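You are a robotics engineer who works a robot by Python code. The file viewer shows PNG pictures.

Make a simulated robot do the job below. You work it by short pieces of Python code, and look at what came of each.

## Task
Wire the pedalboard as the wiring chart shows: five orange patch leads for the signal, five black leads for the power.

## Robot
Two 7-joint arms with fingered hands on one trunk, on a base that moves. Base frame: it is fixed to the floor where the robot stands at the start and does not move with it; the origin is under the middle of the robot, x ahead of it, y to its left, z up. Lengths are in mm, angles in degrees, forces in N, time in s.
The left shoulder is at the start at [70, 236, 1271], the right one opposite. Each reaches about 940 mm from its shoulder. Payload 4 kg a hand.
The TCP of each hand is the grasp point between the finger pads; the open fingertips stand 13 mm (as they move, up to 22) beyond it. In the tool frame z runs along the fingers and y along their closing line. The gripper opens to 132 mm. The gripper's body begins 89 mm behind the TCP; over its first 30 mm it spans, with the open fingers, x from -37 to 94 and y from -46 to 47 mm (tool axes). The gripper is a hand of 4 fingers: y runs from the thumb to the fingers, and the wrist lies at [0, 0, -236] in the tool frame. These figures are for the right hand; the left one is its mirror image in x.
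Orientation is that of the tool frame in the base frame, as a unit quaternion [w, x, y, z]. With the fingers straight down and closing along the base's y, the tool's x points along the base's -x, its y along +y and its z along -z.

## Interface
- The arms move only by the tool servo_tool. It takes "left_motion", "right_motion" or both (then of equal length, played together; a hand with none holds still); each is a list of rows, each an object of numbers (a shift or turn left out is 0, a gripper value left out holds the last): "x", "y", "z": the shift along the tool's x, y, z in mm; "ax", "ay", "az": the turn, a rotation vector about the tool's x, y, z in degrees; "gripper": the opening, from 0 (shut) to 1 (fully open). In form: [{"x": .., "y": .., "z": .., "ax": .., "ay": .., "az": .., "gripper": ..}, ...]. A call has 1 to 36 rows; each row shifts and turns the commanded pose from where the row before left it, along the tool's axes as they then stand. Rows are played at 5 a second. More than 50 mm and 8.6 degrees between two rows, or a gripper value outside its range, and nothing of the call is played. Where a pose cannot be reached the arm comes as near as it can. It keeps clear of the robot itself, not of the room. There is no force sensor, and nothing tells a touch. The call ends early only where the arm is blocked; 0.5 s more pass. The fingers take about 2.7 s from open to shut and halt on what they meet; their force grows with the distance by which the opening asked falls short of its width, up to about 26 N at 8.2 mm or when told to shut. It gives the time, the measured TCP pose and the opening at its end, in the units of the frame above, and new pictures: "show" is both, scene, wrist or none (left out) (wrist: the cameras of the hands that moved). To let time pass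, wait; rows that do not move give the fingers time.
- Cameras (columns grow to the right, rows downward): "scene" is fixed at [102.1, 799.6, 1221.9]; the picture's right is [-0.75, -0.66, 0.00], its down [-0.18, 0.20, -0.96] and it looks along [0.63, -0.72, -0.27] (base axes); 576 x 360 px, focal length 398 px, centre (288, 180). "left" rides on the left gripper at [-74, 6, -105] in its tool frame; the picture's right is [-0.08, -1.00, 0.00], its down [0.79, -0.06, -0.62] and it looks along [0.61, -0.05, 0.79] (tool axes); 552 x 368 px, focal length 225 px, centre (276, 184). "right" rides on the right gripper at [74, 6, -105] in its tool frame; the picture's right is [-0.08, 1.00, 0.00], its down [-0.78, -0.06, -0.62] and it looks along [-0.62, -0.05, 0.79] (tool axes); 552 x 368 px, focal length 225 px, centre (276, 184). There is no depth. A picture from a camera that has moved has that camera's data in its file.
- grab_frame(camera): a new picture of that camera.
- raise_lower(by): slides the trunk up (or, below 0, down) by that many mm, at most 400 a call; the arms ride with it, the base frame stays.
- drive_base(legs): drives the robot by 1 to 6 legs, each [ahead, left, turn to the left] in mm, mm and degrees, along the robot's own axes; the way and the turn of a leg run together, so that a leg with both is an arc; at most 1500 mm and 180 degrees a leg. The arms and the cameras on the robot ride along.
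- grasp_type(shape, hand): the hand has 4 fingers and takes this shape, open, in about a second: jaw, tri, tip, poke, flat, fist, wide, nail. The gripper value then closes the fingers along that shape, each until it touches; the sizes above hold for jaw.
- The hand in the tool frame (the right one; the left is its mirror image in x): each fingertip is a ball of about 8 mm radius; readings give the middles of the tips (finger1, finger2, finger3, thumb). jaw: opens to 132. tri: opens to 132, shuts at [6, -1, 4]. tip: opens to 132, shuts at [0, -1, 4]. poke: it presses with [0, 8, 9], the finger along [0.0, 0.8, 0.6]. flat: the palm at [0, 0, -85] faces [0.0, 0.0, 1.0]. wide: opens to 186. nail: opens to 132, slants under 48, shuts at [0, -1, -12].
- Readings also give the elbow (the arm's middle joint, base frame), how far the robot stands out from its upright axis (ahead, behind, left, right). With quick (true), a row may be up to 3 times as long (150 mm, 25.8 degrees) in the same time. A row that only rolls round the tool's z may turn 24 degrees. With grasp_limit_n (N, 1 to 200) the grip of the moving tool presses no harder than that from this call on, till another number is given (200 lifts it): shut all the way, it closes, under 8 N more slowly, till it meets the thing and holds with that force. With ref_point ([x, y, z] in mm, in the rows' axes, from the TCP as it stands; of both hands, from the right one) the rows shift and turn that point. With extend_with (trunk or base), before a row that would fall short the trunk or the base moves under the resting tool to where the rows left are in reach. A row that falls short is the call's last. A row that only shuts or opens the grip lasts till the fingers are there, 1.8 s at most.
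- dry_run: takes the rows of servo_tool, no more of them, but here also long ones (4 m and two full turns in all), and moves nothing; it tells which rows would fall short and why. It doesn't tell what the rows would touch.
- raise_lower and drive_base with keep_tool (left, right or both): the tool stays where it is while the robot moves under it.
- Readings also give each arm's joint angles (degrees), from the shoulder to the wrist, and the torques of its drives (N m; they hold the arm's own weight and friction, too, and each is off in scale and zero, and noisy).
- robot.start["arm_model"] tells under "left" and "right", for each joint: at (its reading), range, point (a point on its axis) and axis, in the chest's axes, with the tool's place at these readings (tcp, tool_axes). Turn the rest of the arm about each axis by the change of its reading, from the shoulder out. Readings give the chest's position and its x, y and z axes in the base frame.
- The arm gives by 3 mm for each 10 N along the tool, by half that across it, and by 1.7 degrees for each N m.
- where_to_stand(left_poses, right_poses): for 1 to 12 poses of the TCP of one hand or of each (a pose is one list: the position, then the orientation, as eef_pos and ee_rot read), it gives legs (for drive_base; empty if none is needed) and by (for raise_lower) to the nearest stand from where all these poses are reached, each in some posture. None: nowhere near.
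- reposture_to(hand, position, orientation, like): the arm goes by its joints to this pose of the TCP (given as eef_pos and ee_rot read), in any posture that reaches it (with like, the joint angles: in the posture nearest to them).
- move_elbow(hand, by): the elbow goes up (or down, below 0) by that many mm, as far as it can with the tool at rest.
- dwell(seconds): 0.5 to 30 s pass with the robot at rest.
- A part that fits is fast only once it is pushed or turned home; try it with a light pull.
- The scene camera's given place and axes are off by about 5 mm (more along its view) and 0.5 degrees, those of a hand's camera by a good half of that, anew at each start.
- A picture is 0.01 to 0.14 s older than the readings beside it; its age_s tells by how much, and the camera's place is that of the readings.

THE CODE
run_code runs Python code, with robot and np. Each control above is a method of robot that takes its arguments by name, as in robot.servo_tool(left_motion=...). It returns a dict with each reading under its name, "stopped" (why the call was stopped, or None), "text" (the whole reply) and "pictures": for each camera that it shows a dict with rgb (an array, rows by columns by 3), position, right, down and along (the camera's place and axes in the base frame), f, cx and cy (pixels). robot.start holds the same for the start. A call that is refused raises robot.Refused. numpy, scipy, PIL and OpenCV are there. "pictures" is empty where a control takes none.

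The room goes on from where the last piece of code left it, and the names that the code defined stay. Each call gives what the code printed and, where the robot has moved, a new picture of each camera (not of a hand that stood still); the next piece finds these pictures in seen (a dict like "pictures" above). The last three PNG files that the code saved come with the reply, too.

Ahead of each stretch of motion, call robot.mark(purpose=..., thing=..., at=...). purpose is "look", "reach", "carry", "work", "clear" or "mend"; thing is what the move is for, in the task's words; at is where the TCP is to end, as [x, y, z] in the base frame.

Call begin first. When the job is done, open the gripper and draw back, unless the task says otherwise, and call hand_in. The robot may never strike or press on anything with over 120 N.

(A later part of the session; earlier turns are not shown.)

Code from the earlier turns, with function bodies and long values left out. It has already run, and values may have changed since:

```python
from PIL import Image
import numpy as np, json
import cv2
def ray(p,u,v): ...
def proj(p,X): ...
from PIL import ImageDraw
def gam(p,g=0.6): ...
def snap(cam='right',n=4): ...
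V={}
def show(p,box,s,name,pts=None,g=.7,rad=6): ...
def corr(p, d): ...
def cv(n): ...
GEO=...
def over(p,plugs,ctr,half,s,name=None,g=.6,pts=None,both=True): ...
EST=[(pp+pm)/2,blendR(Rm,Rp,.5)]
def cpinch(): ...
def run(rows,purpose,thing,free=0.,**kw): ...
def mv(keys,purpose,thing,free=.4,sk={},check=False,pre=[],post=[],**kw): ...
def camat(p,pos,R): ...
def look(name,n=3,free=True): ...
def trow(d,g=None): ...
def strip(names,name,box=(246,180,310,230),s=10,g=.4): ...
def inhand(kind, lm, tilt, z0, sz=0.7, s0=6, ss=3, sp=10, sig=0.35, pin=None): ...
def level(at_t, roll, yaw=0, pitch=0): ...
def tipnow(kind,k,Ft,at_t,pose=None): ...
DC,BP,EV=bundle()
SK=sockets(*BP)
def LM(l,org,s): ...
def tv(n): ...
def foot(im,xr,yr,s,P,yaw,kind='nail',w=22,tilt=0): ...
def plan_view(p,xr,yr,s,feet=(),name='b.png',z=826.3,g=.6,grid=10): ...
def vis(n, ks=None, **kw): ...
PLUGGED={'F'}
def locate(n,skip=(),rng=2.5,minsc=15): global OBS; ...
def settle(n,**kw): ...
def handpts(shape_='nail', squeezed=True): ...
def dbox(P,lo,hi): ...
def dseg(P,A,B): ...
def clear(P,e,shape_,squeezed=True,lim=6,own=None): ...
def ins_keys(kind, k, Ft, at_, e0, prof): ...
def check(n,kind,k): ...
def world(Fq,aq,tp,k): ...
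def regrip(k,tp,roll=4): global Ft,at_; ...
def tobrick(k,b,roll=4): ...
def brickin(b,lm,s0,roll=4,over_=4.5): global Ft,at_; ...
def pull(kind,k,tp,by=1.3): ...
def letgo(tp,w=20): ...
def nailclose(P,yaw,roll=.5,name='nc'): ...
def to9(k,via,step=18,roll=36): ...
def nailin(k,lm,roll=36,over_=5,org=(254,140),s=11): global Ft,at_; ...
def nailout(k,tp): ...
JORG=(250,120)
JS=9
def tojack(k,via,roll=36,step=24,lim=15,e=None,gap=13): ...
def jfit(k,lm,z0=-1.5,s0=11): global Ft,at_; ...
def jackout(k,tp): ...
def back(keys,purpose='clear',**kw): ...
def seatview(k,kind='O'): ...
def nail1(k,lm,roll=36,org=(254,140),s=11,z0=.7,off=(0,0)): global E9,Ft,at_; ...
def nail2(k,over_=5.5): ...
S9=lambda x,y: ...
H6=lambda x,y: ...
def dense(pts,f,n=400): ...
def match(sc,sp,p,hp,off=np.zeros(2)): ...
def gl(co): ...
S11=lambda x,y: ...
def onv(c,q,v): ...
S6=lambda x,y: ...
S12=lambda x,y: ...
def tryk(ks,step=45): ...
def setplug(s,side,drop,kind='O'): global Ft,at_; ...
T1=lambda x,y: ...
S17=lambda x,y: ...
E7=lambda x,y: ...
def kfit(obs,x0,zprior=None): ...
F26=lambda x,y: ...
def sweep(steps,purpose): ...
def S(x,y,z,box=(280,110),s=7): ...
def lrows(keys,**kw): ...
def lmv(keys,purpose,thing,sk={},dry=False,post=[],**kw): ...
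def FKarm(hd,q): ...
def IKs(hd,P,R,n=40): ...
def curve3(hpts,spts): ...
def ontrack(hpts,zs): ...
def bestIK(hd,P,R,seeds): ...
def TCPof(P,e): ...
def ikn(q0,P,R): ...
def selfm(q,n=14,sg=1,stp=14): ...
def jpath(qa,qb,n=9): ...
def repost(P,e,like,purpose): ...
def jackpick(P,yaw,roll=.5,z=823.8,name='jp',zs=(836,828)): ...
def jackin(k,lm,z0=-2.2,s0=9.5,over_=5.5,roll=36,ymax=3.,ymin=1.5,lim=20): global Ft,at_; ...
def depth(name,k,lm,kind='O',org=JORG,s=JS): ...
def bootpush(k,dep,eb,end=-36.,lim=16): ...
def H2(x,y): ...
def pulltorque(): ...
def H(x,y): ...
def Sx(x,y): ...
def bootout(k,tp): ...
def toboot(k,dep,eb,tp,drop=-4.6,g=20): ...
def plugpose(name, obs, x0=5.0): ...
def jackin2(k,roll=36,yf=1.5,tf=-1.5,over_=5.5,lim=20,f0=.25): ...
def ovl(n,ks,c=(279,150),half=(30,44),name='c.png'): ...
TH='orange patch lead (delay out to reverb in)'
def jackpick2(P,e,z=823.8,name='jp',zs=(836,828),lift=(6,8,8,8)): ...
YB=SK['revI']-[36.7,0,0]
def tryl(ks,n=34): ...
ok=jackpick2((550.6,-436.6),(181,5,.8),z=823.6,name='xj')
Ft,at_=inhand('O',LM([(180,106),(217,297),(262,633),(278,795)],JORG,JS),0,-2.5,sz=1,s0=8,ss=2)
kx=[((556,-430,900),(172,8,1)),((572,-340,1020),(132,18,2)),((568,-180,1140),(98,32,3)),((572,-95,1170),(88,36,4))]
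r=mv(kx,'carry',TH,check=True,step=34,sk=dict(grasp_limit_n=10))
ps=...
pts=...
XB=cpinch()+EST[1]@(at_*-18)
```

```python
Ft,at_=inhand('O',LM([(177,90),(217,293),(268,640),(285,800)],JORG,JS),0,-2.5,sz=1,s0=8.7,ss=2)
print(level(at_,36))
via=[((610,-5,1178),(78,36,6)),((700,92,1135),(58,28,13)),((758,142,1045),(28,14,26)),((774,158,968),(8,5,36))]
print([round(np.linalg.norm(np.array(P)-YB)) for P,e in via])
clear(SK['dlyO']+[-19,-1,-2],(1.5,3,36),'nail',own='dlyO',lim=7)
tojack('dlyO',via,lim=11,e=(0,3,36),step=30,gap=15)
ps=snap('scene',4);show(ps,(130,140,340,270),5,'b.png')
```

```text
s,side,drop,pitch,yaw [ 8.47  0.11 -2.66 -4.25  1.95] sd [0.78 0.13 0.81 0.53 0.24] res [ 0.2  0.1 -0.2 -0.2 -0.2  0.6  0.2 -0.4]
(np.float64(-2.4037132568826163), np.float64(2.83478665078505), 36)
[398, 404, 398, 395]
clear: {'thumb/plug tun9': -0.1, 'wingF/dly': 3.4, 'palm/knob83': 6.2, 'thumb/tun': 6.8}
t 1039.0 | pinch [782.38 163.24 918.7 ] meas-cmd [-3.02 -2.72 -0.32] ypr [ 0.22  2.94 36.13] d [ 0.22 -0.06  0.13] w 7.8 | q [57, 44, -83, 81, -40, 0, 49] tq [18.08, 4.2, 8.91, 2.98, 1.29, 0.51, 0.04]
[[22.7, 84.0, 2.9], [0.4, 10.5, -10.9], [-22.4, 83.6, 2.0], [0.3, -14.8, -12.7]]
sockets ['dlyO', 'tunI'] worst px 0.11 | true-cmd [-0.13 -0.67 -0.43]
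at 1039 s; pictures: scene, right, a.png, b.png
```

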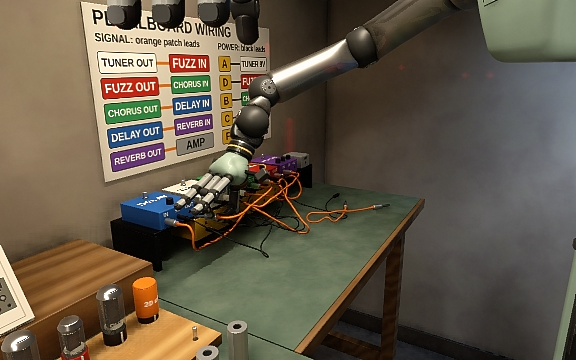

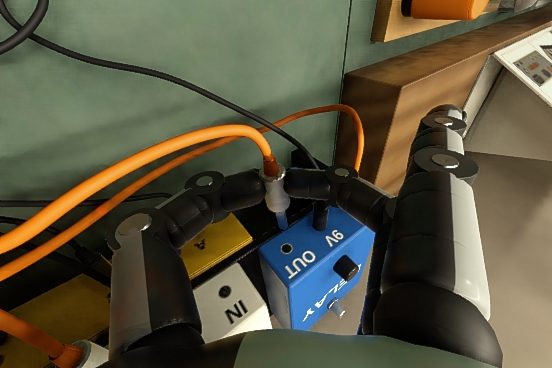

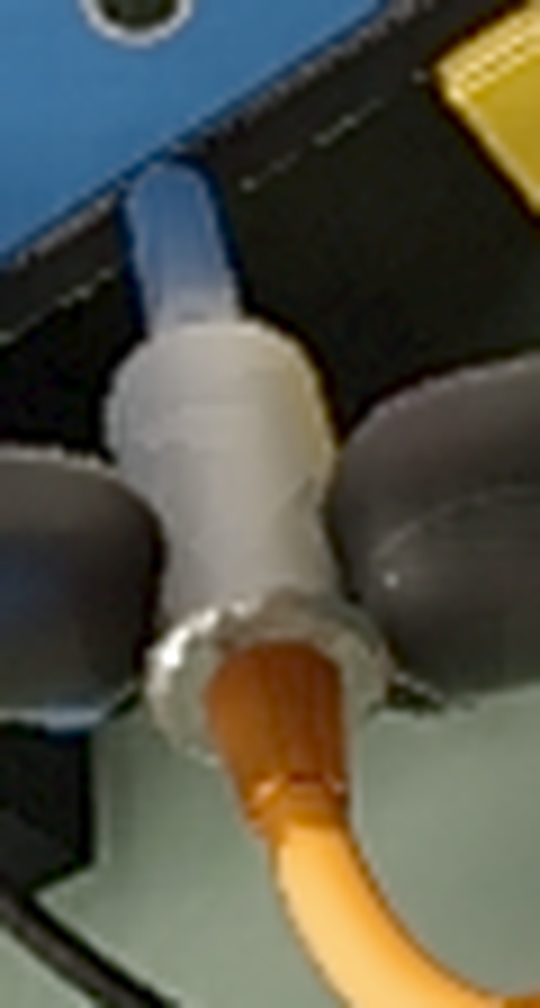

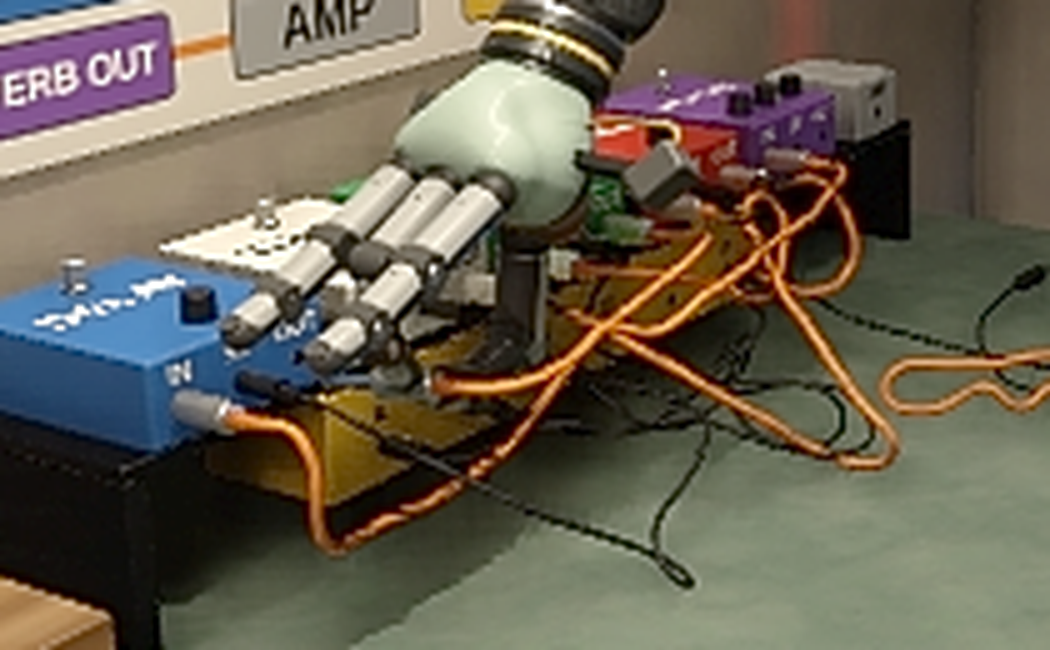

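```python
Ft,at_=inhand('O',LM([(165,157),(215,321),(272,641),(298,780)],JORG,JS),0,-2.7,sz=.7,s0=8.6,ss=2,sp=25)
print(level(at_,36),tipnow('O','dlyO',Ft,at_))
for ee in ((3,14,36),(1.5,12,36),(0,10,36),(1.5,8,36),(1.5,12,42),(4,14,42),(1.5,6,42),(-2,6,38)):
    print(ee,end=' ');clear(SK['dlyO']+[-19,-1.5,-2],ee,'nail',own='dlyO',lim=7)
```

```text
s,side,drop,pitch,yaw [  9.58   0.06  -2.43 -10.55   3.41] sd [0.73 0.13 0.61 0.43 0.25] res [ 0.3  0.  -0.4 -0.1  0.  -0.1  0.1  0.1]
(np.float64(-4.144807942121414), np.float64(8.132409809065075), 36) [-17.66   1.66  -4.14]
(3, 14, 36) clear: {'thumb/plug tun9': 0.3}
(1.5, 12, 36) clear: {'thumb/plug tun9': 0.5, 'wingF/dly': 6.4}
(0, 10, 36) clear: {'thumb/plug tun9': 0.6, 'wingF/dly': 5.7}
(1.5, 8, 36) clear: {'thumb/plug tun9': -0.4, 'wingF/dly': 5.1}
(1.5, 12, 42) clear: {'thumb/plug tun9': -0.2}
(4, 14, 42) clear: {'thumb/plug tun9': -1.0}
(1.5, 6, 42) clear: {'thumb/plug tun9': -1.9, 'palm/knob83': 3.6}
(-2, 6, 38) clear: {'thumb/plug tun9': -0.2, 'wingF/dly': 6.8}
at 1039 s; pictures: none, as the robot has not moved
```

```python
tp=jackin2('dlyO',roll=35,yf=-1,tf=9,f0=.2,lim=20,over_=5.5)
```

```text
clear: {'thumb/plug tun9': 3.5}
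t 1041.3 | pinch [815.07 167.72 918.96] meas-cmd [-2.41  0.04 -0.37] ypr [-3.06  8.4  34.87] d [-0.36 -0.18 -0.13] w 7.7 | q [57, 42, -82, 80, -37, -7, 51] tq [20.18, 4.03, 10.43, 2.6, 2.19, 0.17, 0.05]
sockets ['tunI'] worst px 0.03 | true-cmd [-2.41  0.49  0.59]
mid [13.6   1.29  0.7 ]
t 1042.9 | pinch [830.47 166.66 920.46] meas-cmd [-6.33 -1.02  1.12] ypr [-1.28  8.72 34.77] d [-0.28 -0.28 -0.23] w 8.0 | q [58, 40, -82, 75, -38, -3, 48] tq [23.79, 5.97, 12.78, 0.24, 4.0, -1.06, 0.05]
sockets ['tunI'] worst px 0.04 | true-cmd [-6.59  0.46  0.94]
tip-socket [28.73  2.48  1.28]
at 1043 s; pictures: scene, right, a.png
```

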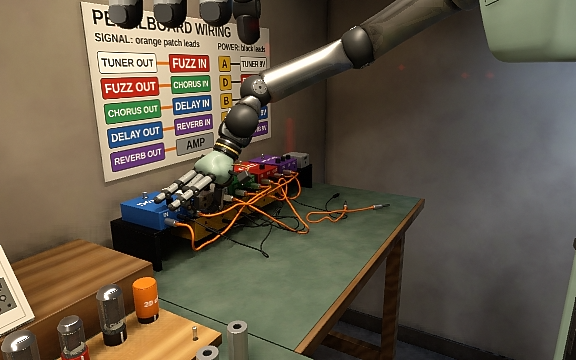

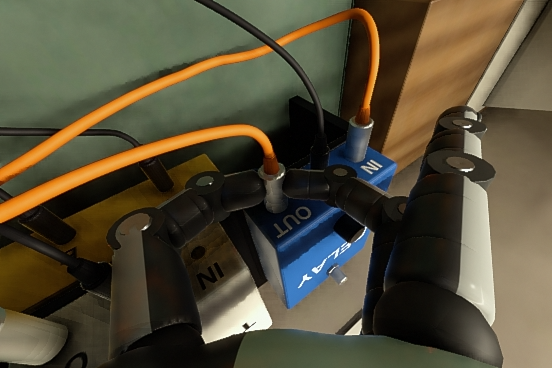

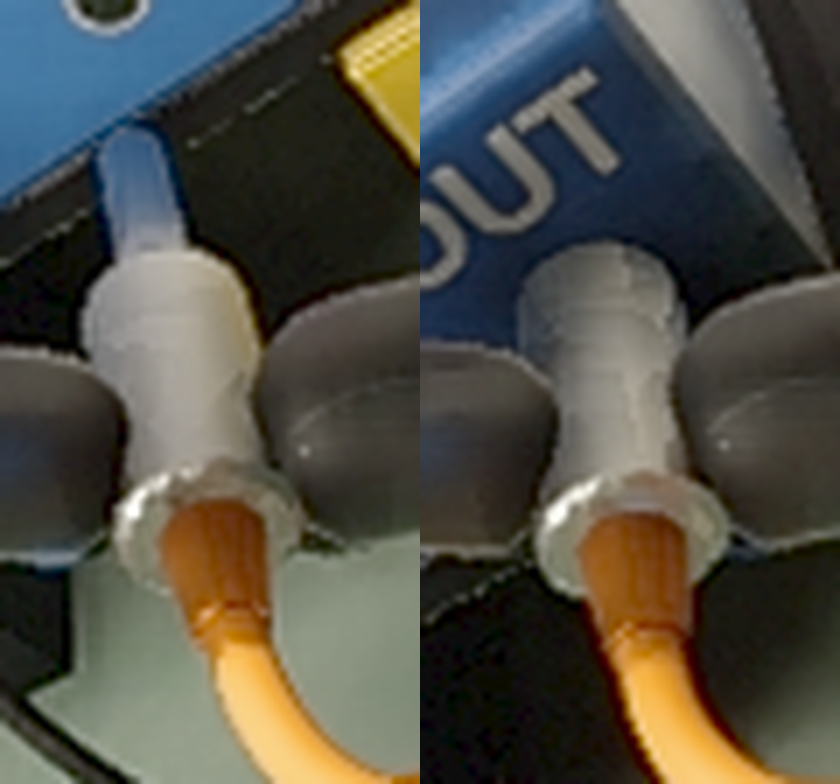

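```python
gap=depth('dlyO_in','dlyO',[None,(182,241),(215,513),(228,627)],s=7)
cam=corr(camat(V['dlyO_in'],*V['dlyO_in']['true']),DC)
over(cam,[('O',SK['dlyO'],np.array([1.,0,0]))],np.array([279,176]),(26,44),8,'c.png',g=.8)
over(cam,[('O',SK['dlyI'],np.array([1.,0,0])),('K',SK['dly9'],np.array([1.,0,0]))],np.array([212,225]),(34,40),7,'b.png',g=.6)
```

```text
gap [1.4] res [ 0.4  1.7  0.8 -0.6  1.2 -0.9]
box (253, 132, 305, 220) s 8
box (178, 185, 246, 265) s 7
at 1043 s; pictures: c.png, b.png
```

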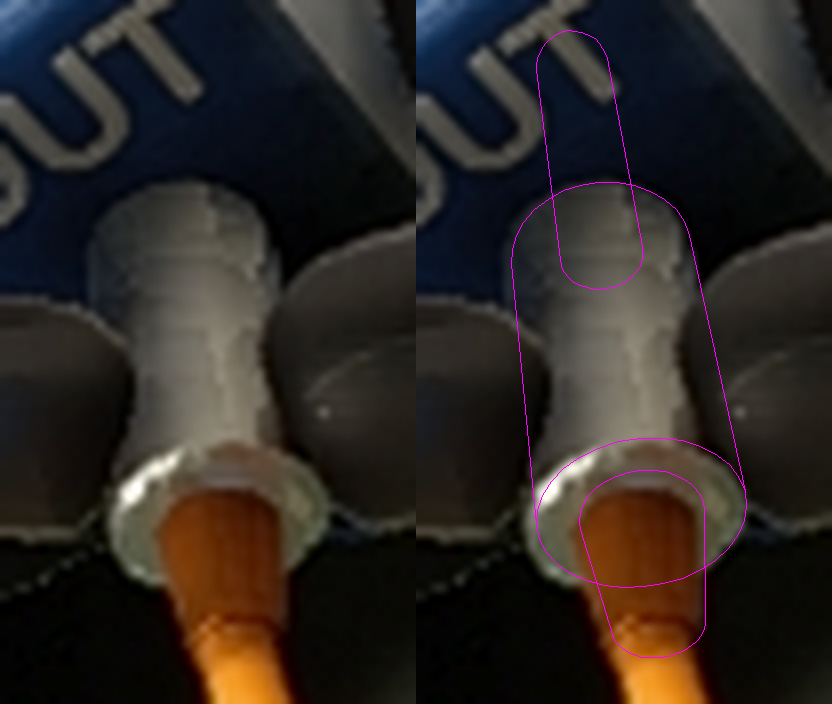

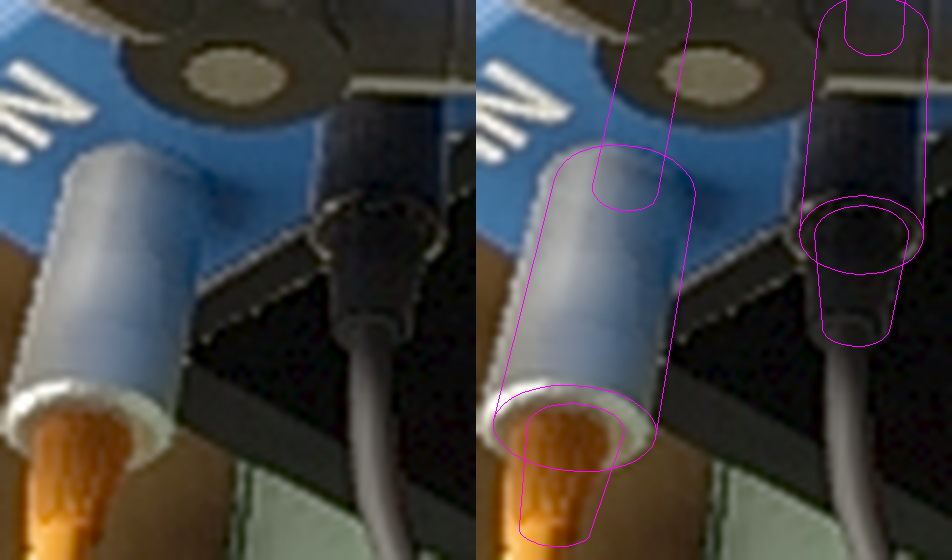

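```python
d0=tipnow('O','dlyO',Ft,at_,tp)[0]
tp=pull('O','dlyO',tp,by=1.4)
d1=tipnow('O','dlyO',Ft,at_,tp)[0]
strip(['dlyO_in','dlyO_pull'],'a.png',box=(250,130,310,232),s=7,g=.7)
if d1>d0-1.3:
    d=tp[0]-EST[0]
    r=run([trow(d*.9+[0,.7,.3],19.5),dict(x=0.),dict(x=0.)],'clear',TH,grasp_limit_n=200)
    seatview('dlyO')
```

```text
t 1043.5 | pinch [830.   167.05 919.76] meas-cmd [ 1.22 -0.96 -0.24] ypr [-1.46  8.9  34.77] d [-0.46 -0.1  -0.23] w 7.2 | q [58, 41, -83, 76, -37, -4, 49] tq [19.78, 2.89, 10.46, 3.1, 2.04, 0.6, 0.05]
sockets ['tunI'] worst px 0.06 | true-cmd [ 1.4  -0.17  0.46]
tip-socket [28.68  1.94  1.6 ]
t 1045.3 | pinch [830.14 167.74 921.26] meas-cmd [ 0.1  -0.82  0.55] ypr [-1.33  8.94 34.76] d [-0.33 -0.06 -0.24] w 19.6 | q [58, 41, -83, 77, -37, -4, 49] tq [18.19, 4.42, 8.78, 2.45, 1.11, 0.39, 0.04]
sockets ['tunI'] worst px 0.04 | true-cmd [ 0.14 -0.14  1.29]
box (253, 142, 305, 230) s 8
at 1045 s; pictures: scene, right, a.png, c.png
```

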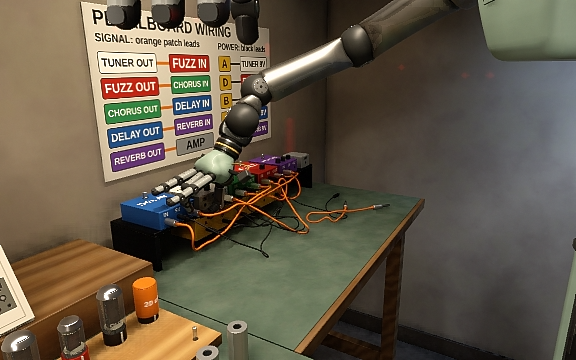

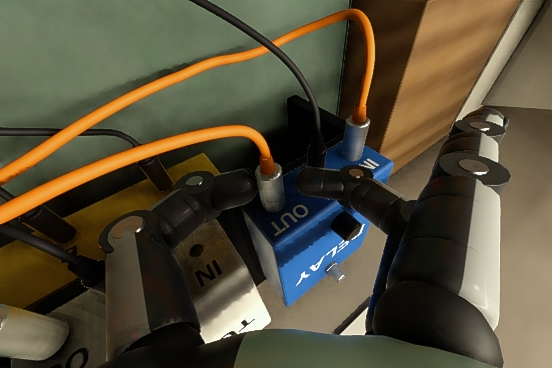

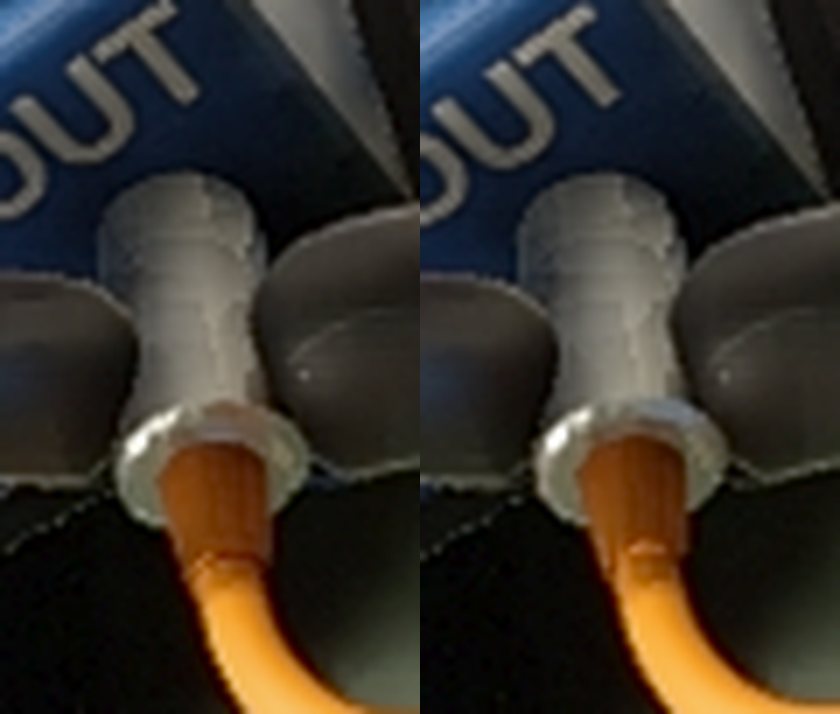

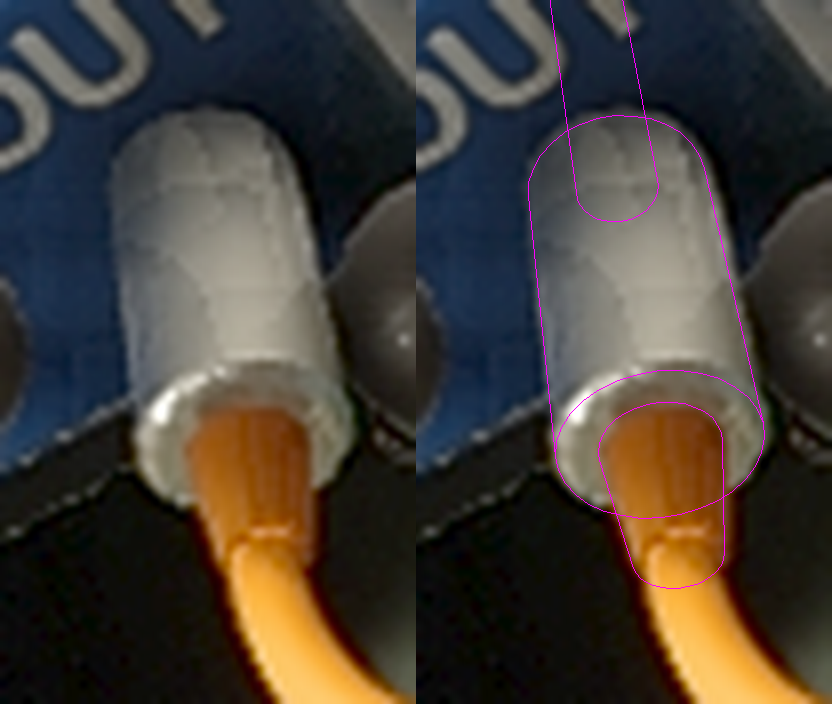

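```python
PLUGGED.add('dlyO');settle('dlyO_free',skip=('dlyO',))
r=run([trow([-3,-1,5]),trow([-3,-1,7]),trow([-2,-1,11]),trow([-2,-2,20])],'clear',TH,free=0)
look('d_up',3,free=False)
ks=[((790,130,1010),(-5,8,25)),((745,-120,1020),(-40,4,6)),((728,-330,960),(-80,0,1)),((729,-362,885),(-88,0,.5))]
tryk(ks,step=45)
cam=cv('d_up');locate('d_up');cam=corr(camat(V['d_up'],*V['d_up']['true']),DC)
ax=np.array([1.,0,0])
over(cam,[('K',SK['tun9'],ax),('O',SK['tunO'],ax),('O',SK['dlyO'],ax),('K',SK['A'],ax)],SK['tun9']+[-15,20,0],(110,60),4,'b.png',g=.6)
```

```text
sockets ['tunI'] worst px 0.04 | true-cmd [ 0.14 -0.14  1.29]
t 1047.3 | pinch [820.32 162.82 966.46] meas-cmd [ 0.13 -0.59  1.46] ypr [-1.33  8.94 34.76] d [-0.04 -0.04  0.02] w 19.2 | q [61, 45, -80, 85, -42, -6, 53] tq [18.21, 3.95, 9.57, 2.87, 1.07, 0.25, 0.1]
16 every row is in reach
sockets [] worst px None | true-cmd [-0.33  0.08  1.26]
box (286, 106, 506, 226) s 4
at 1047 s; pictures: scene, right, b.png
```

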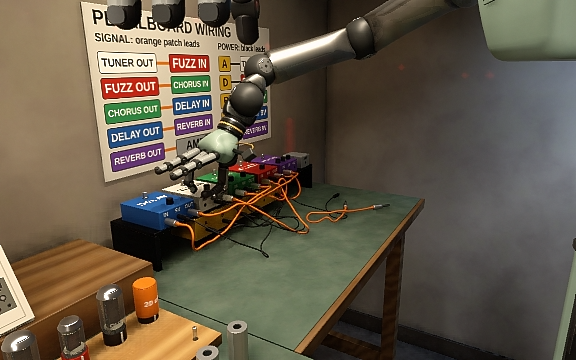

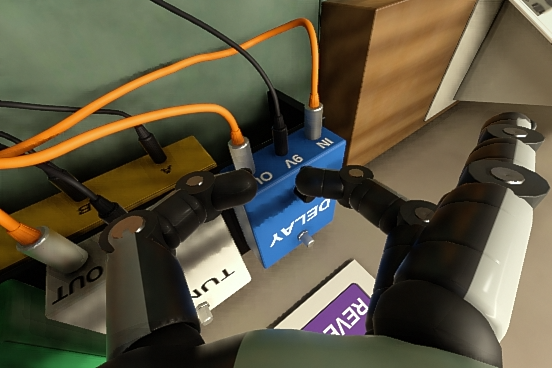

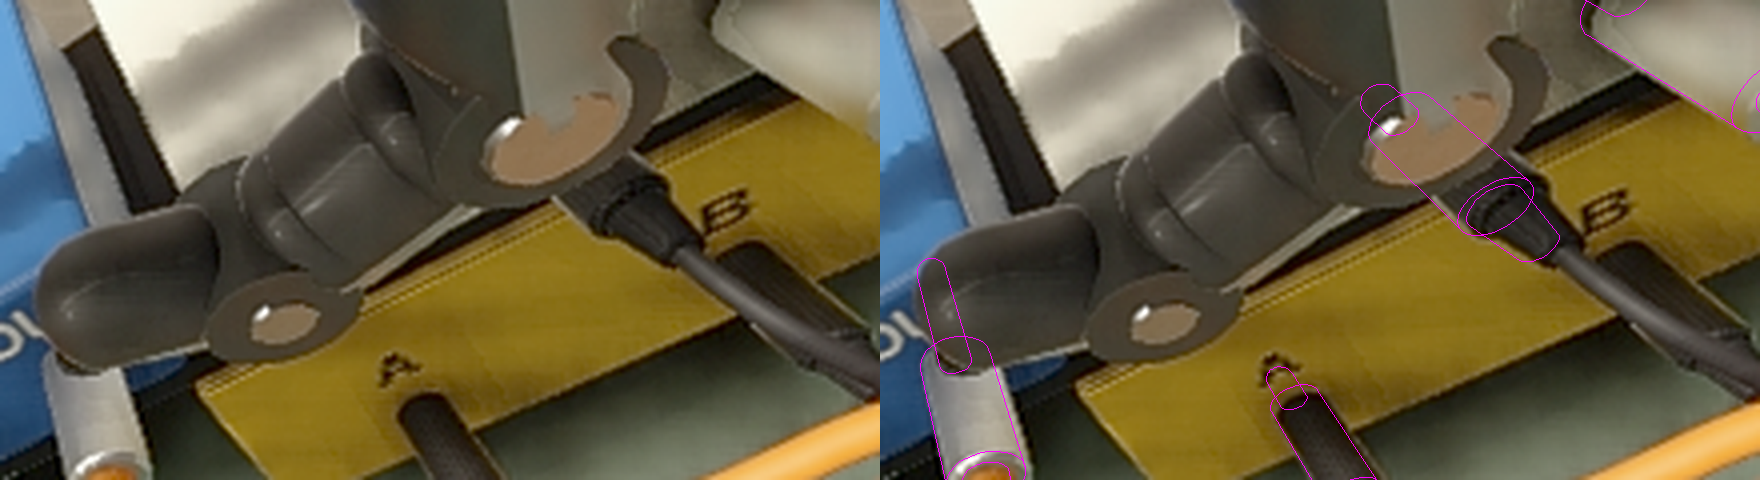

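```python
def allov(n,ctr,half,s,name,g=.6,ks=None):
    cam=corr(camat(V[n],*V[n]['true']),DC)
    return over(cam,[('K' if len(k)==1 or k.endswith('9') else 'O',SK[k],ax) for k in (ks or PLUGGED)],ctr,half,s,name,g=g)
allov('dlyO_free',SK['tun9']+[-18,5,0],(62,50),7,'a.png')
allov('revI_in',SK['fuz9']+[-18,20,0],(62,55),7,'b.png')
```

```text
box (368, 48, 492, 148) s 7
box (106, 166, 230, 276) s 7
at 1047 s; pictures: a.png, b.png
```

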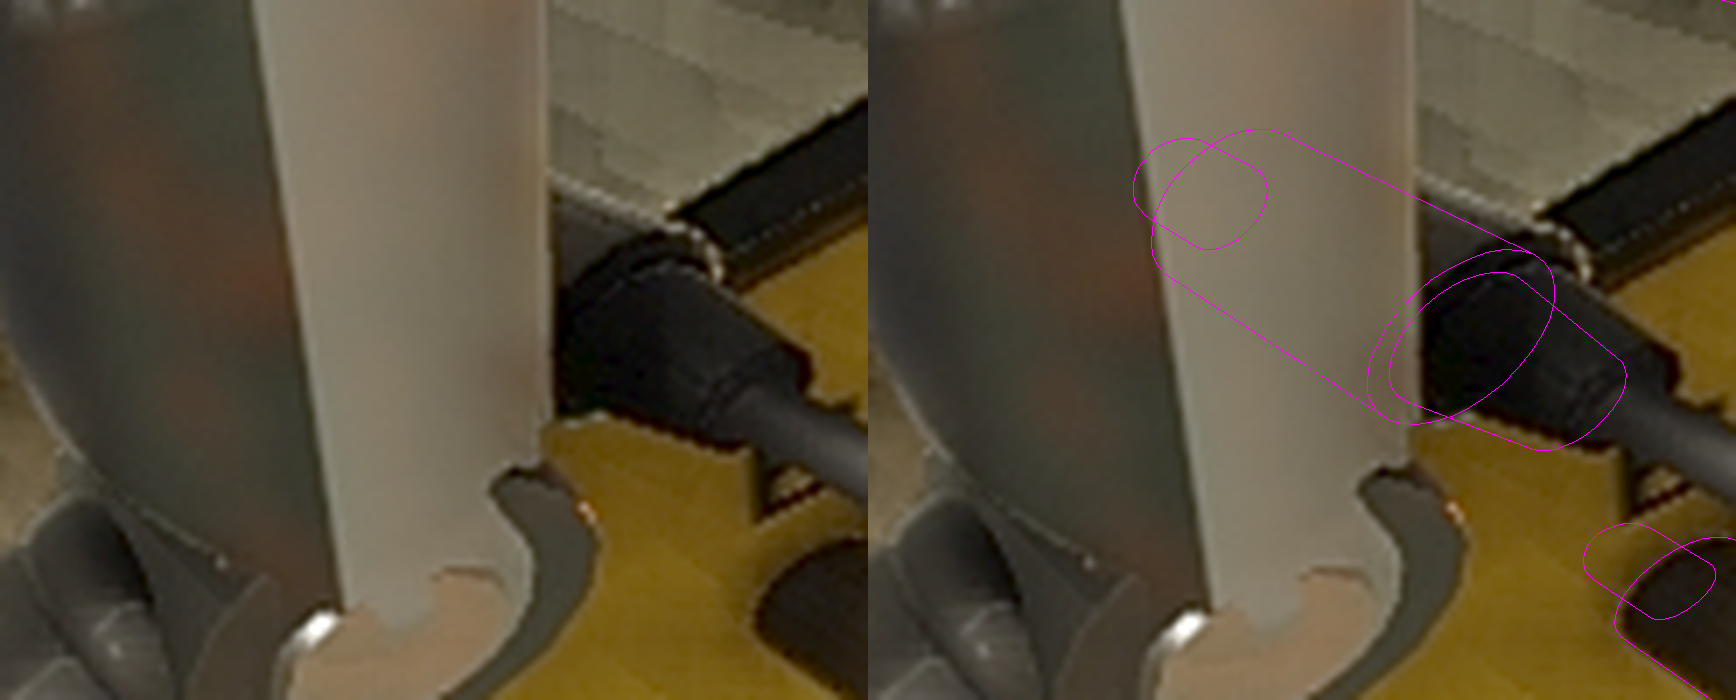

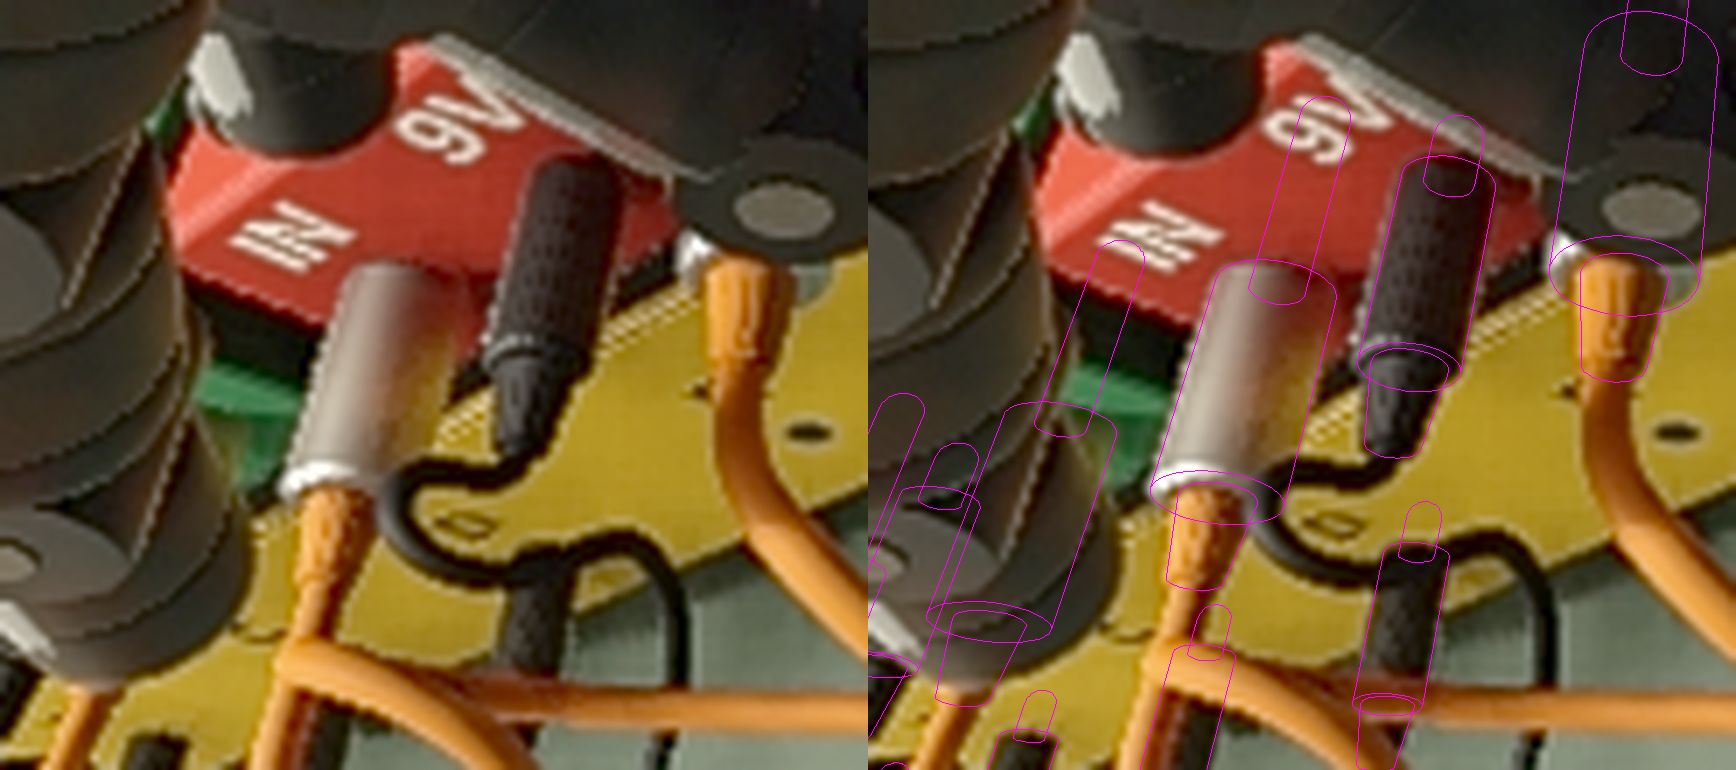

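```python
TH='black lead (F to reverb 9V)'
r=mv([((820,140,998),(-18,5,22)),((840,50,990),(-88,0,0))],'look','black lead (A to tuner 9V)',check=True,step=42)
if r is not None:
    p=look('c1',6,free=False);locate('c1')
    allov('c1',(279,225),(55,75),6,'b.png')
```

```text
t 1050.6 | pinch [840.86  50.25 990.6 ] meas-cmd [0.86 0.25 0.6 ] ypr [-87.93  -0.     0.  ] d [0.07 0.   0.  ] w 19.2 | q [82, 34, -98, 68, -76, -2, 143] tq [21.26, 1.74, 8.08, 0.12, 0.0, 0.0, 0.01]
sockets [] worst px None | true-cmd [-0.51  0.27  1.18]
box (224, 150, 334, 300) s 6
at 1051 s; pictures: scene, right, b.png
```

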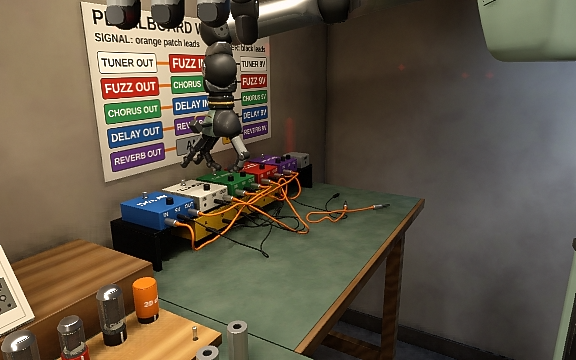

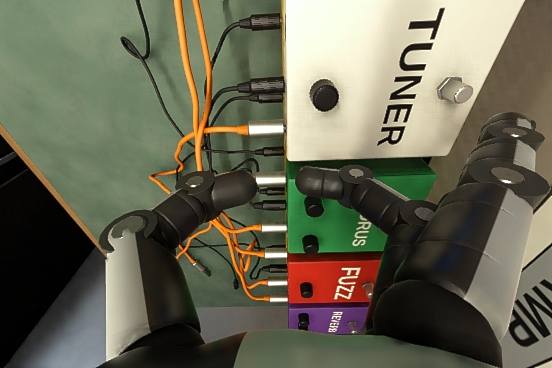

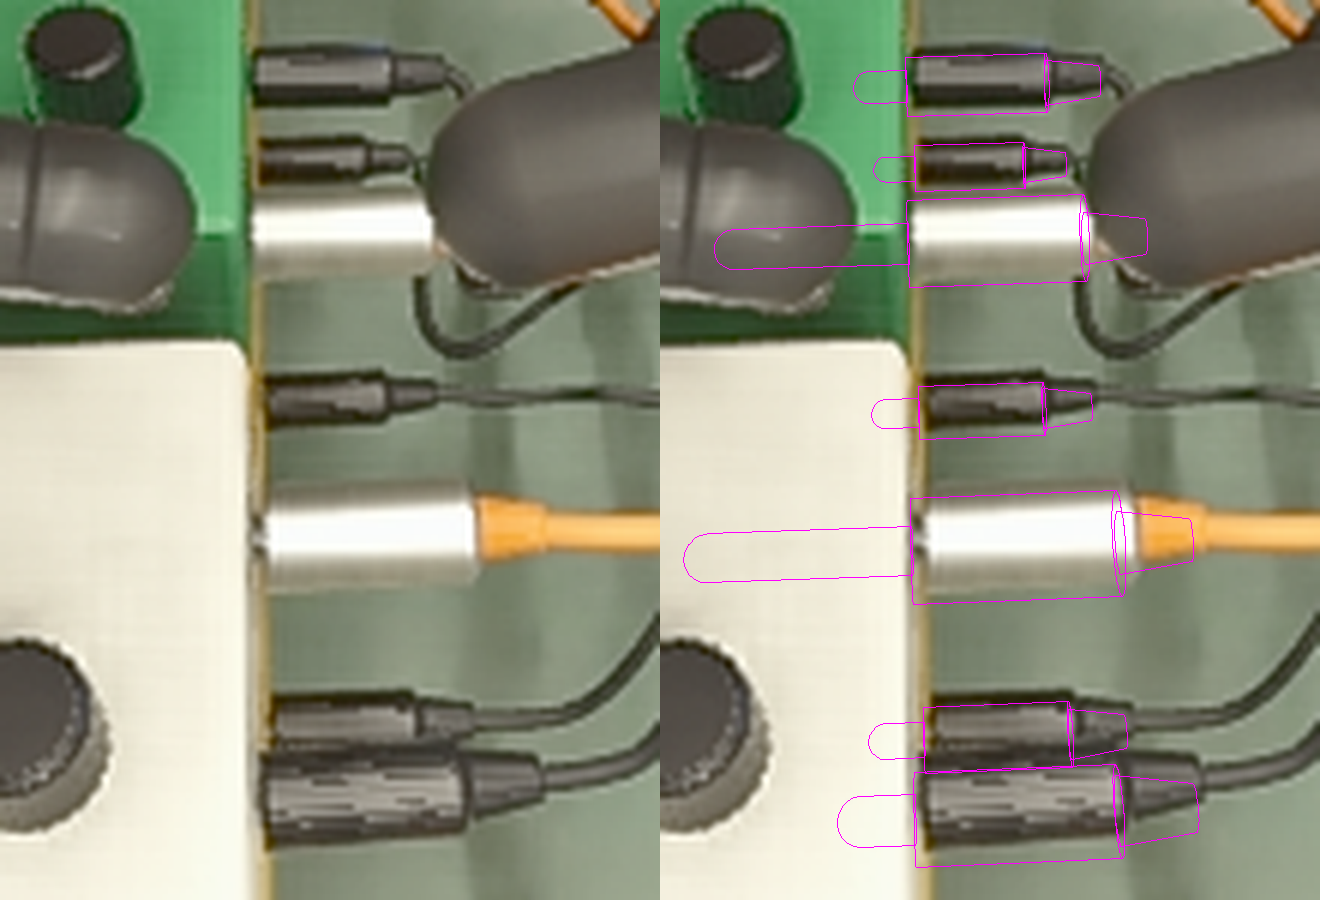

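```python
p=cv('c1')
def zoomrow(n,ks,name,s=12,half=(16,11),g=.7,ncol=4):
    cam=corr(camat(V[n],*V[n]['true']),DC);ims=[]
    for k in ks:
        uv=proj(cam,SK[k]-[4,0,0]);box=(int(uv[0])-half[0],int(uv[1])-half[1],int(uv[0])+half[0],int(uv[1])+half[1])
        im=show(cam,box,s,None,g=g);d=ImageDraw.Draw(im);sc_=np.linalg.norm(proj(cam,SK[k]-[1,0,0])-proj(cam,SK[k]))
        d.text((3,3),f'{k} 1mm={sc_*s:.0f}px',fill=(255,0,255));ims.append(im)
    W,H=ims[0].size;o=Image.new('RGB',(W*ncol,H*((len(ims)+ncol-1)//ncol)))
    for i,im in enumerate(ims):o.paste(im,(i%ncol*W,i//ncol*H))
    o.save(name)
zoomrow('c1',['A','tun9','tunO','B','choI','C','cho9','choO','fuzI','fuz9','fuzO','revI'],'a.png',s=11)
```

```text
at 1051 s; pictures: a.png
```

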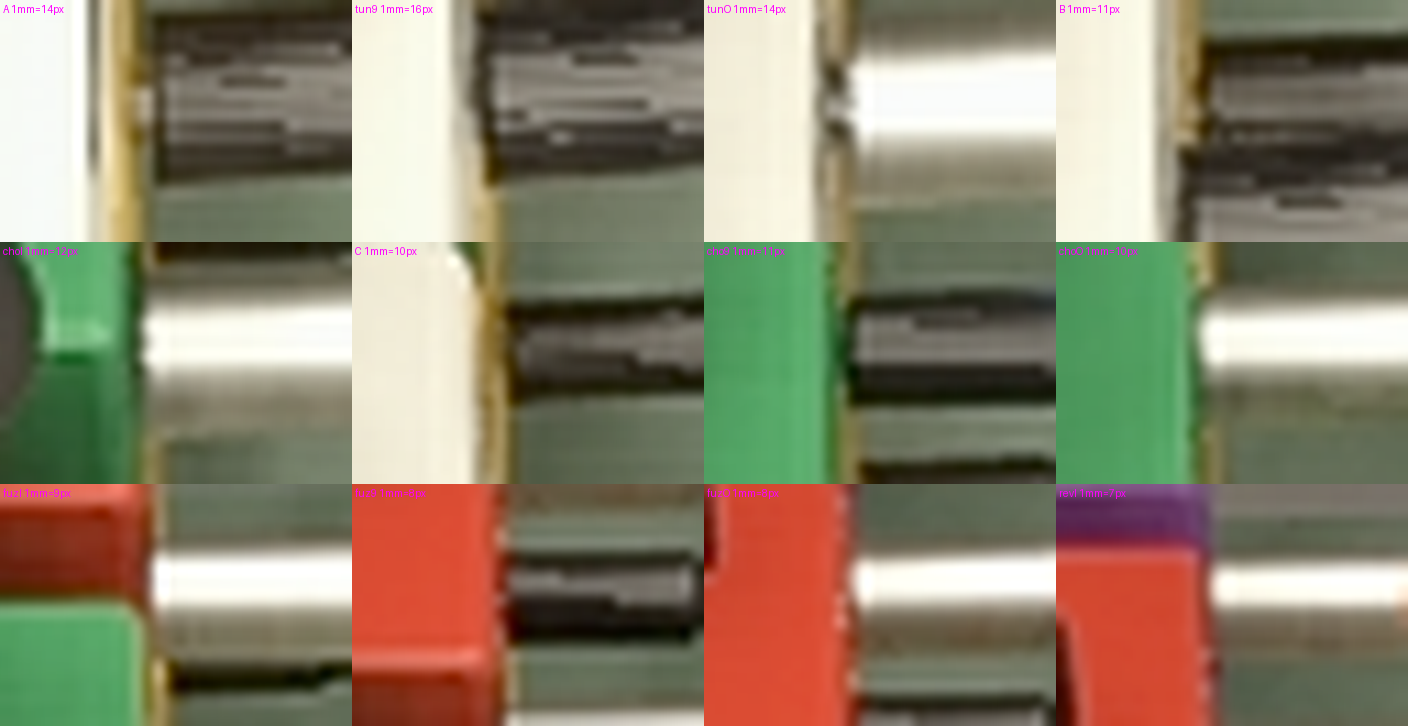

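```python
cam=corr(camat(V['c1'],*V['c1']['true']),DC);print(cam['position'])
from scipy.ndimage import map_coordinates
def prof(cam,k,dv=0,dz=0,us=np.arange(-36,6,.25)):
    P=SK[k]+np.c_[us,np.full_like(us,dv),np.full_like(us,dz)];uv=proj(cam,P)-.5
    return us,np.stack([map_coordinates(cam['rgb'][...,c].astype(float),[uv[:,1],uv[:,0]],order=3) for c in range(3)],-1)
def rect(cam,k,s=20,ur=(-36,5),vr=8):
    us=np.arange(ur[0],ur[1],1/s);vs=np.arange(-vr,vr,1/s);U_,V_=np.meshgrid(us,vs)
    d=SK[k]-cam['position'];n=np.cross(d,[1,0,0]);n/=np.linalg.norm(n)
    P=SK[k]+U_[...,None]*np.array([1.,0,0])+V_[...,None]*n;uv=proj(cam,P).astype(np.float32)-.5
    im=Image.fromarray(cv2.remap(gam(cam,.6)['rgb'],uv[...,0],uv[...,1],cv2.INTER_LANCZOS4));dr=ImageDraw.Draw(im)
    for u in range(ur[0],ur[1]):dr.line([((u-ur[0])*s,0),((u-ur[0])*s,14 if u%5==0 else 6)],fill=(255,0,255))
    dr.text((3,18),k,fill=(255,0,255));return im
def rects(cam,ks,name,ncol=2,**kw):
    ims=[rect(cam,k,**kw) for k in ks];W,H=ims[0].size;o=Image.new('RGB',(W*ncol,H*((len(ims)+ncol-1)//ncol)))
    for i,im in enumerate(ims):o.paste(im,(i%ncol*W,i//ncol*H))
    o.save(name)
rects(cam,['A','tun9','B','cho9','C','tunO'],'a.png',s=18)
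print(GEO)
```

```text
[ 843.8   123.83 1088.67]
{'K': {'r': 5.0, 'L': np.float64(23.700374862380958), 'rt': 2.7, 'Lt': np.float64(9.021314653236962), 'Lboot': np.float64(8.903076117787103), 'rb': (3.8, 2.6), 'rc': 1.5}, 'O': {'r': 6.75, 'L': 27.2, 'rt': 3.1, 'Lt': 29.8, 'Lboot': 9.4, 'rb': (4.0, 2.8), 'rc': 2.25}}
at 1051 s; pictures: a.png
```

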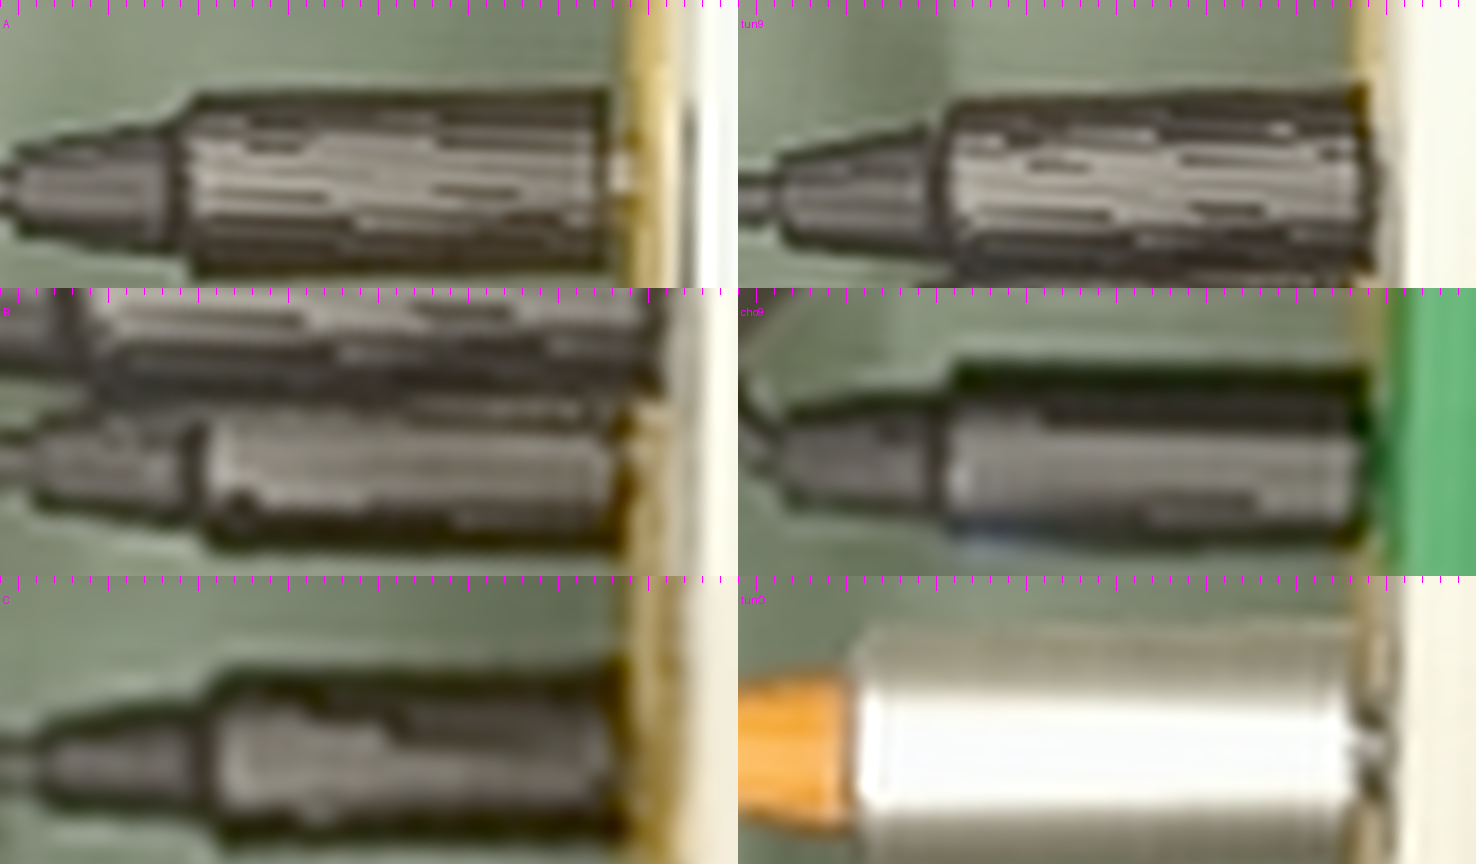

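```python
ps=snap('scene',6);show(ps,(150,180,290,265),8,'a.png')
show(cam,(250,170,450,368),5,'b.png',g=.7)
c2=corr(camat(V['d_up'],*V['d_up']['true']),DC)
show(c2,(200,130,552,368),3.2,'c.png',g=.6)
```

```text
at 1051 s; pictures: a.png, b.png, c.png
```

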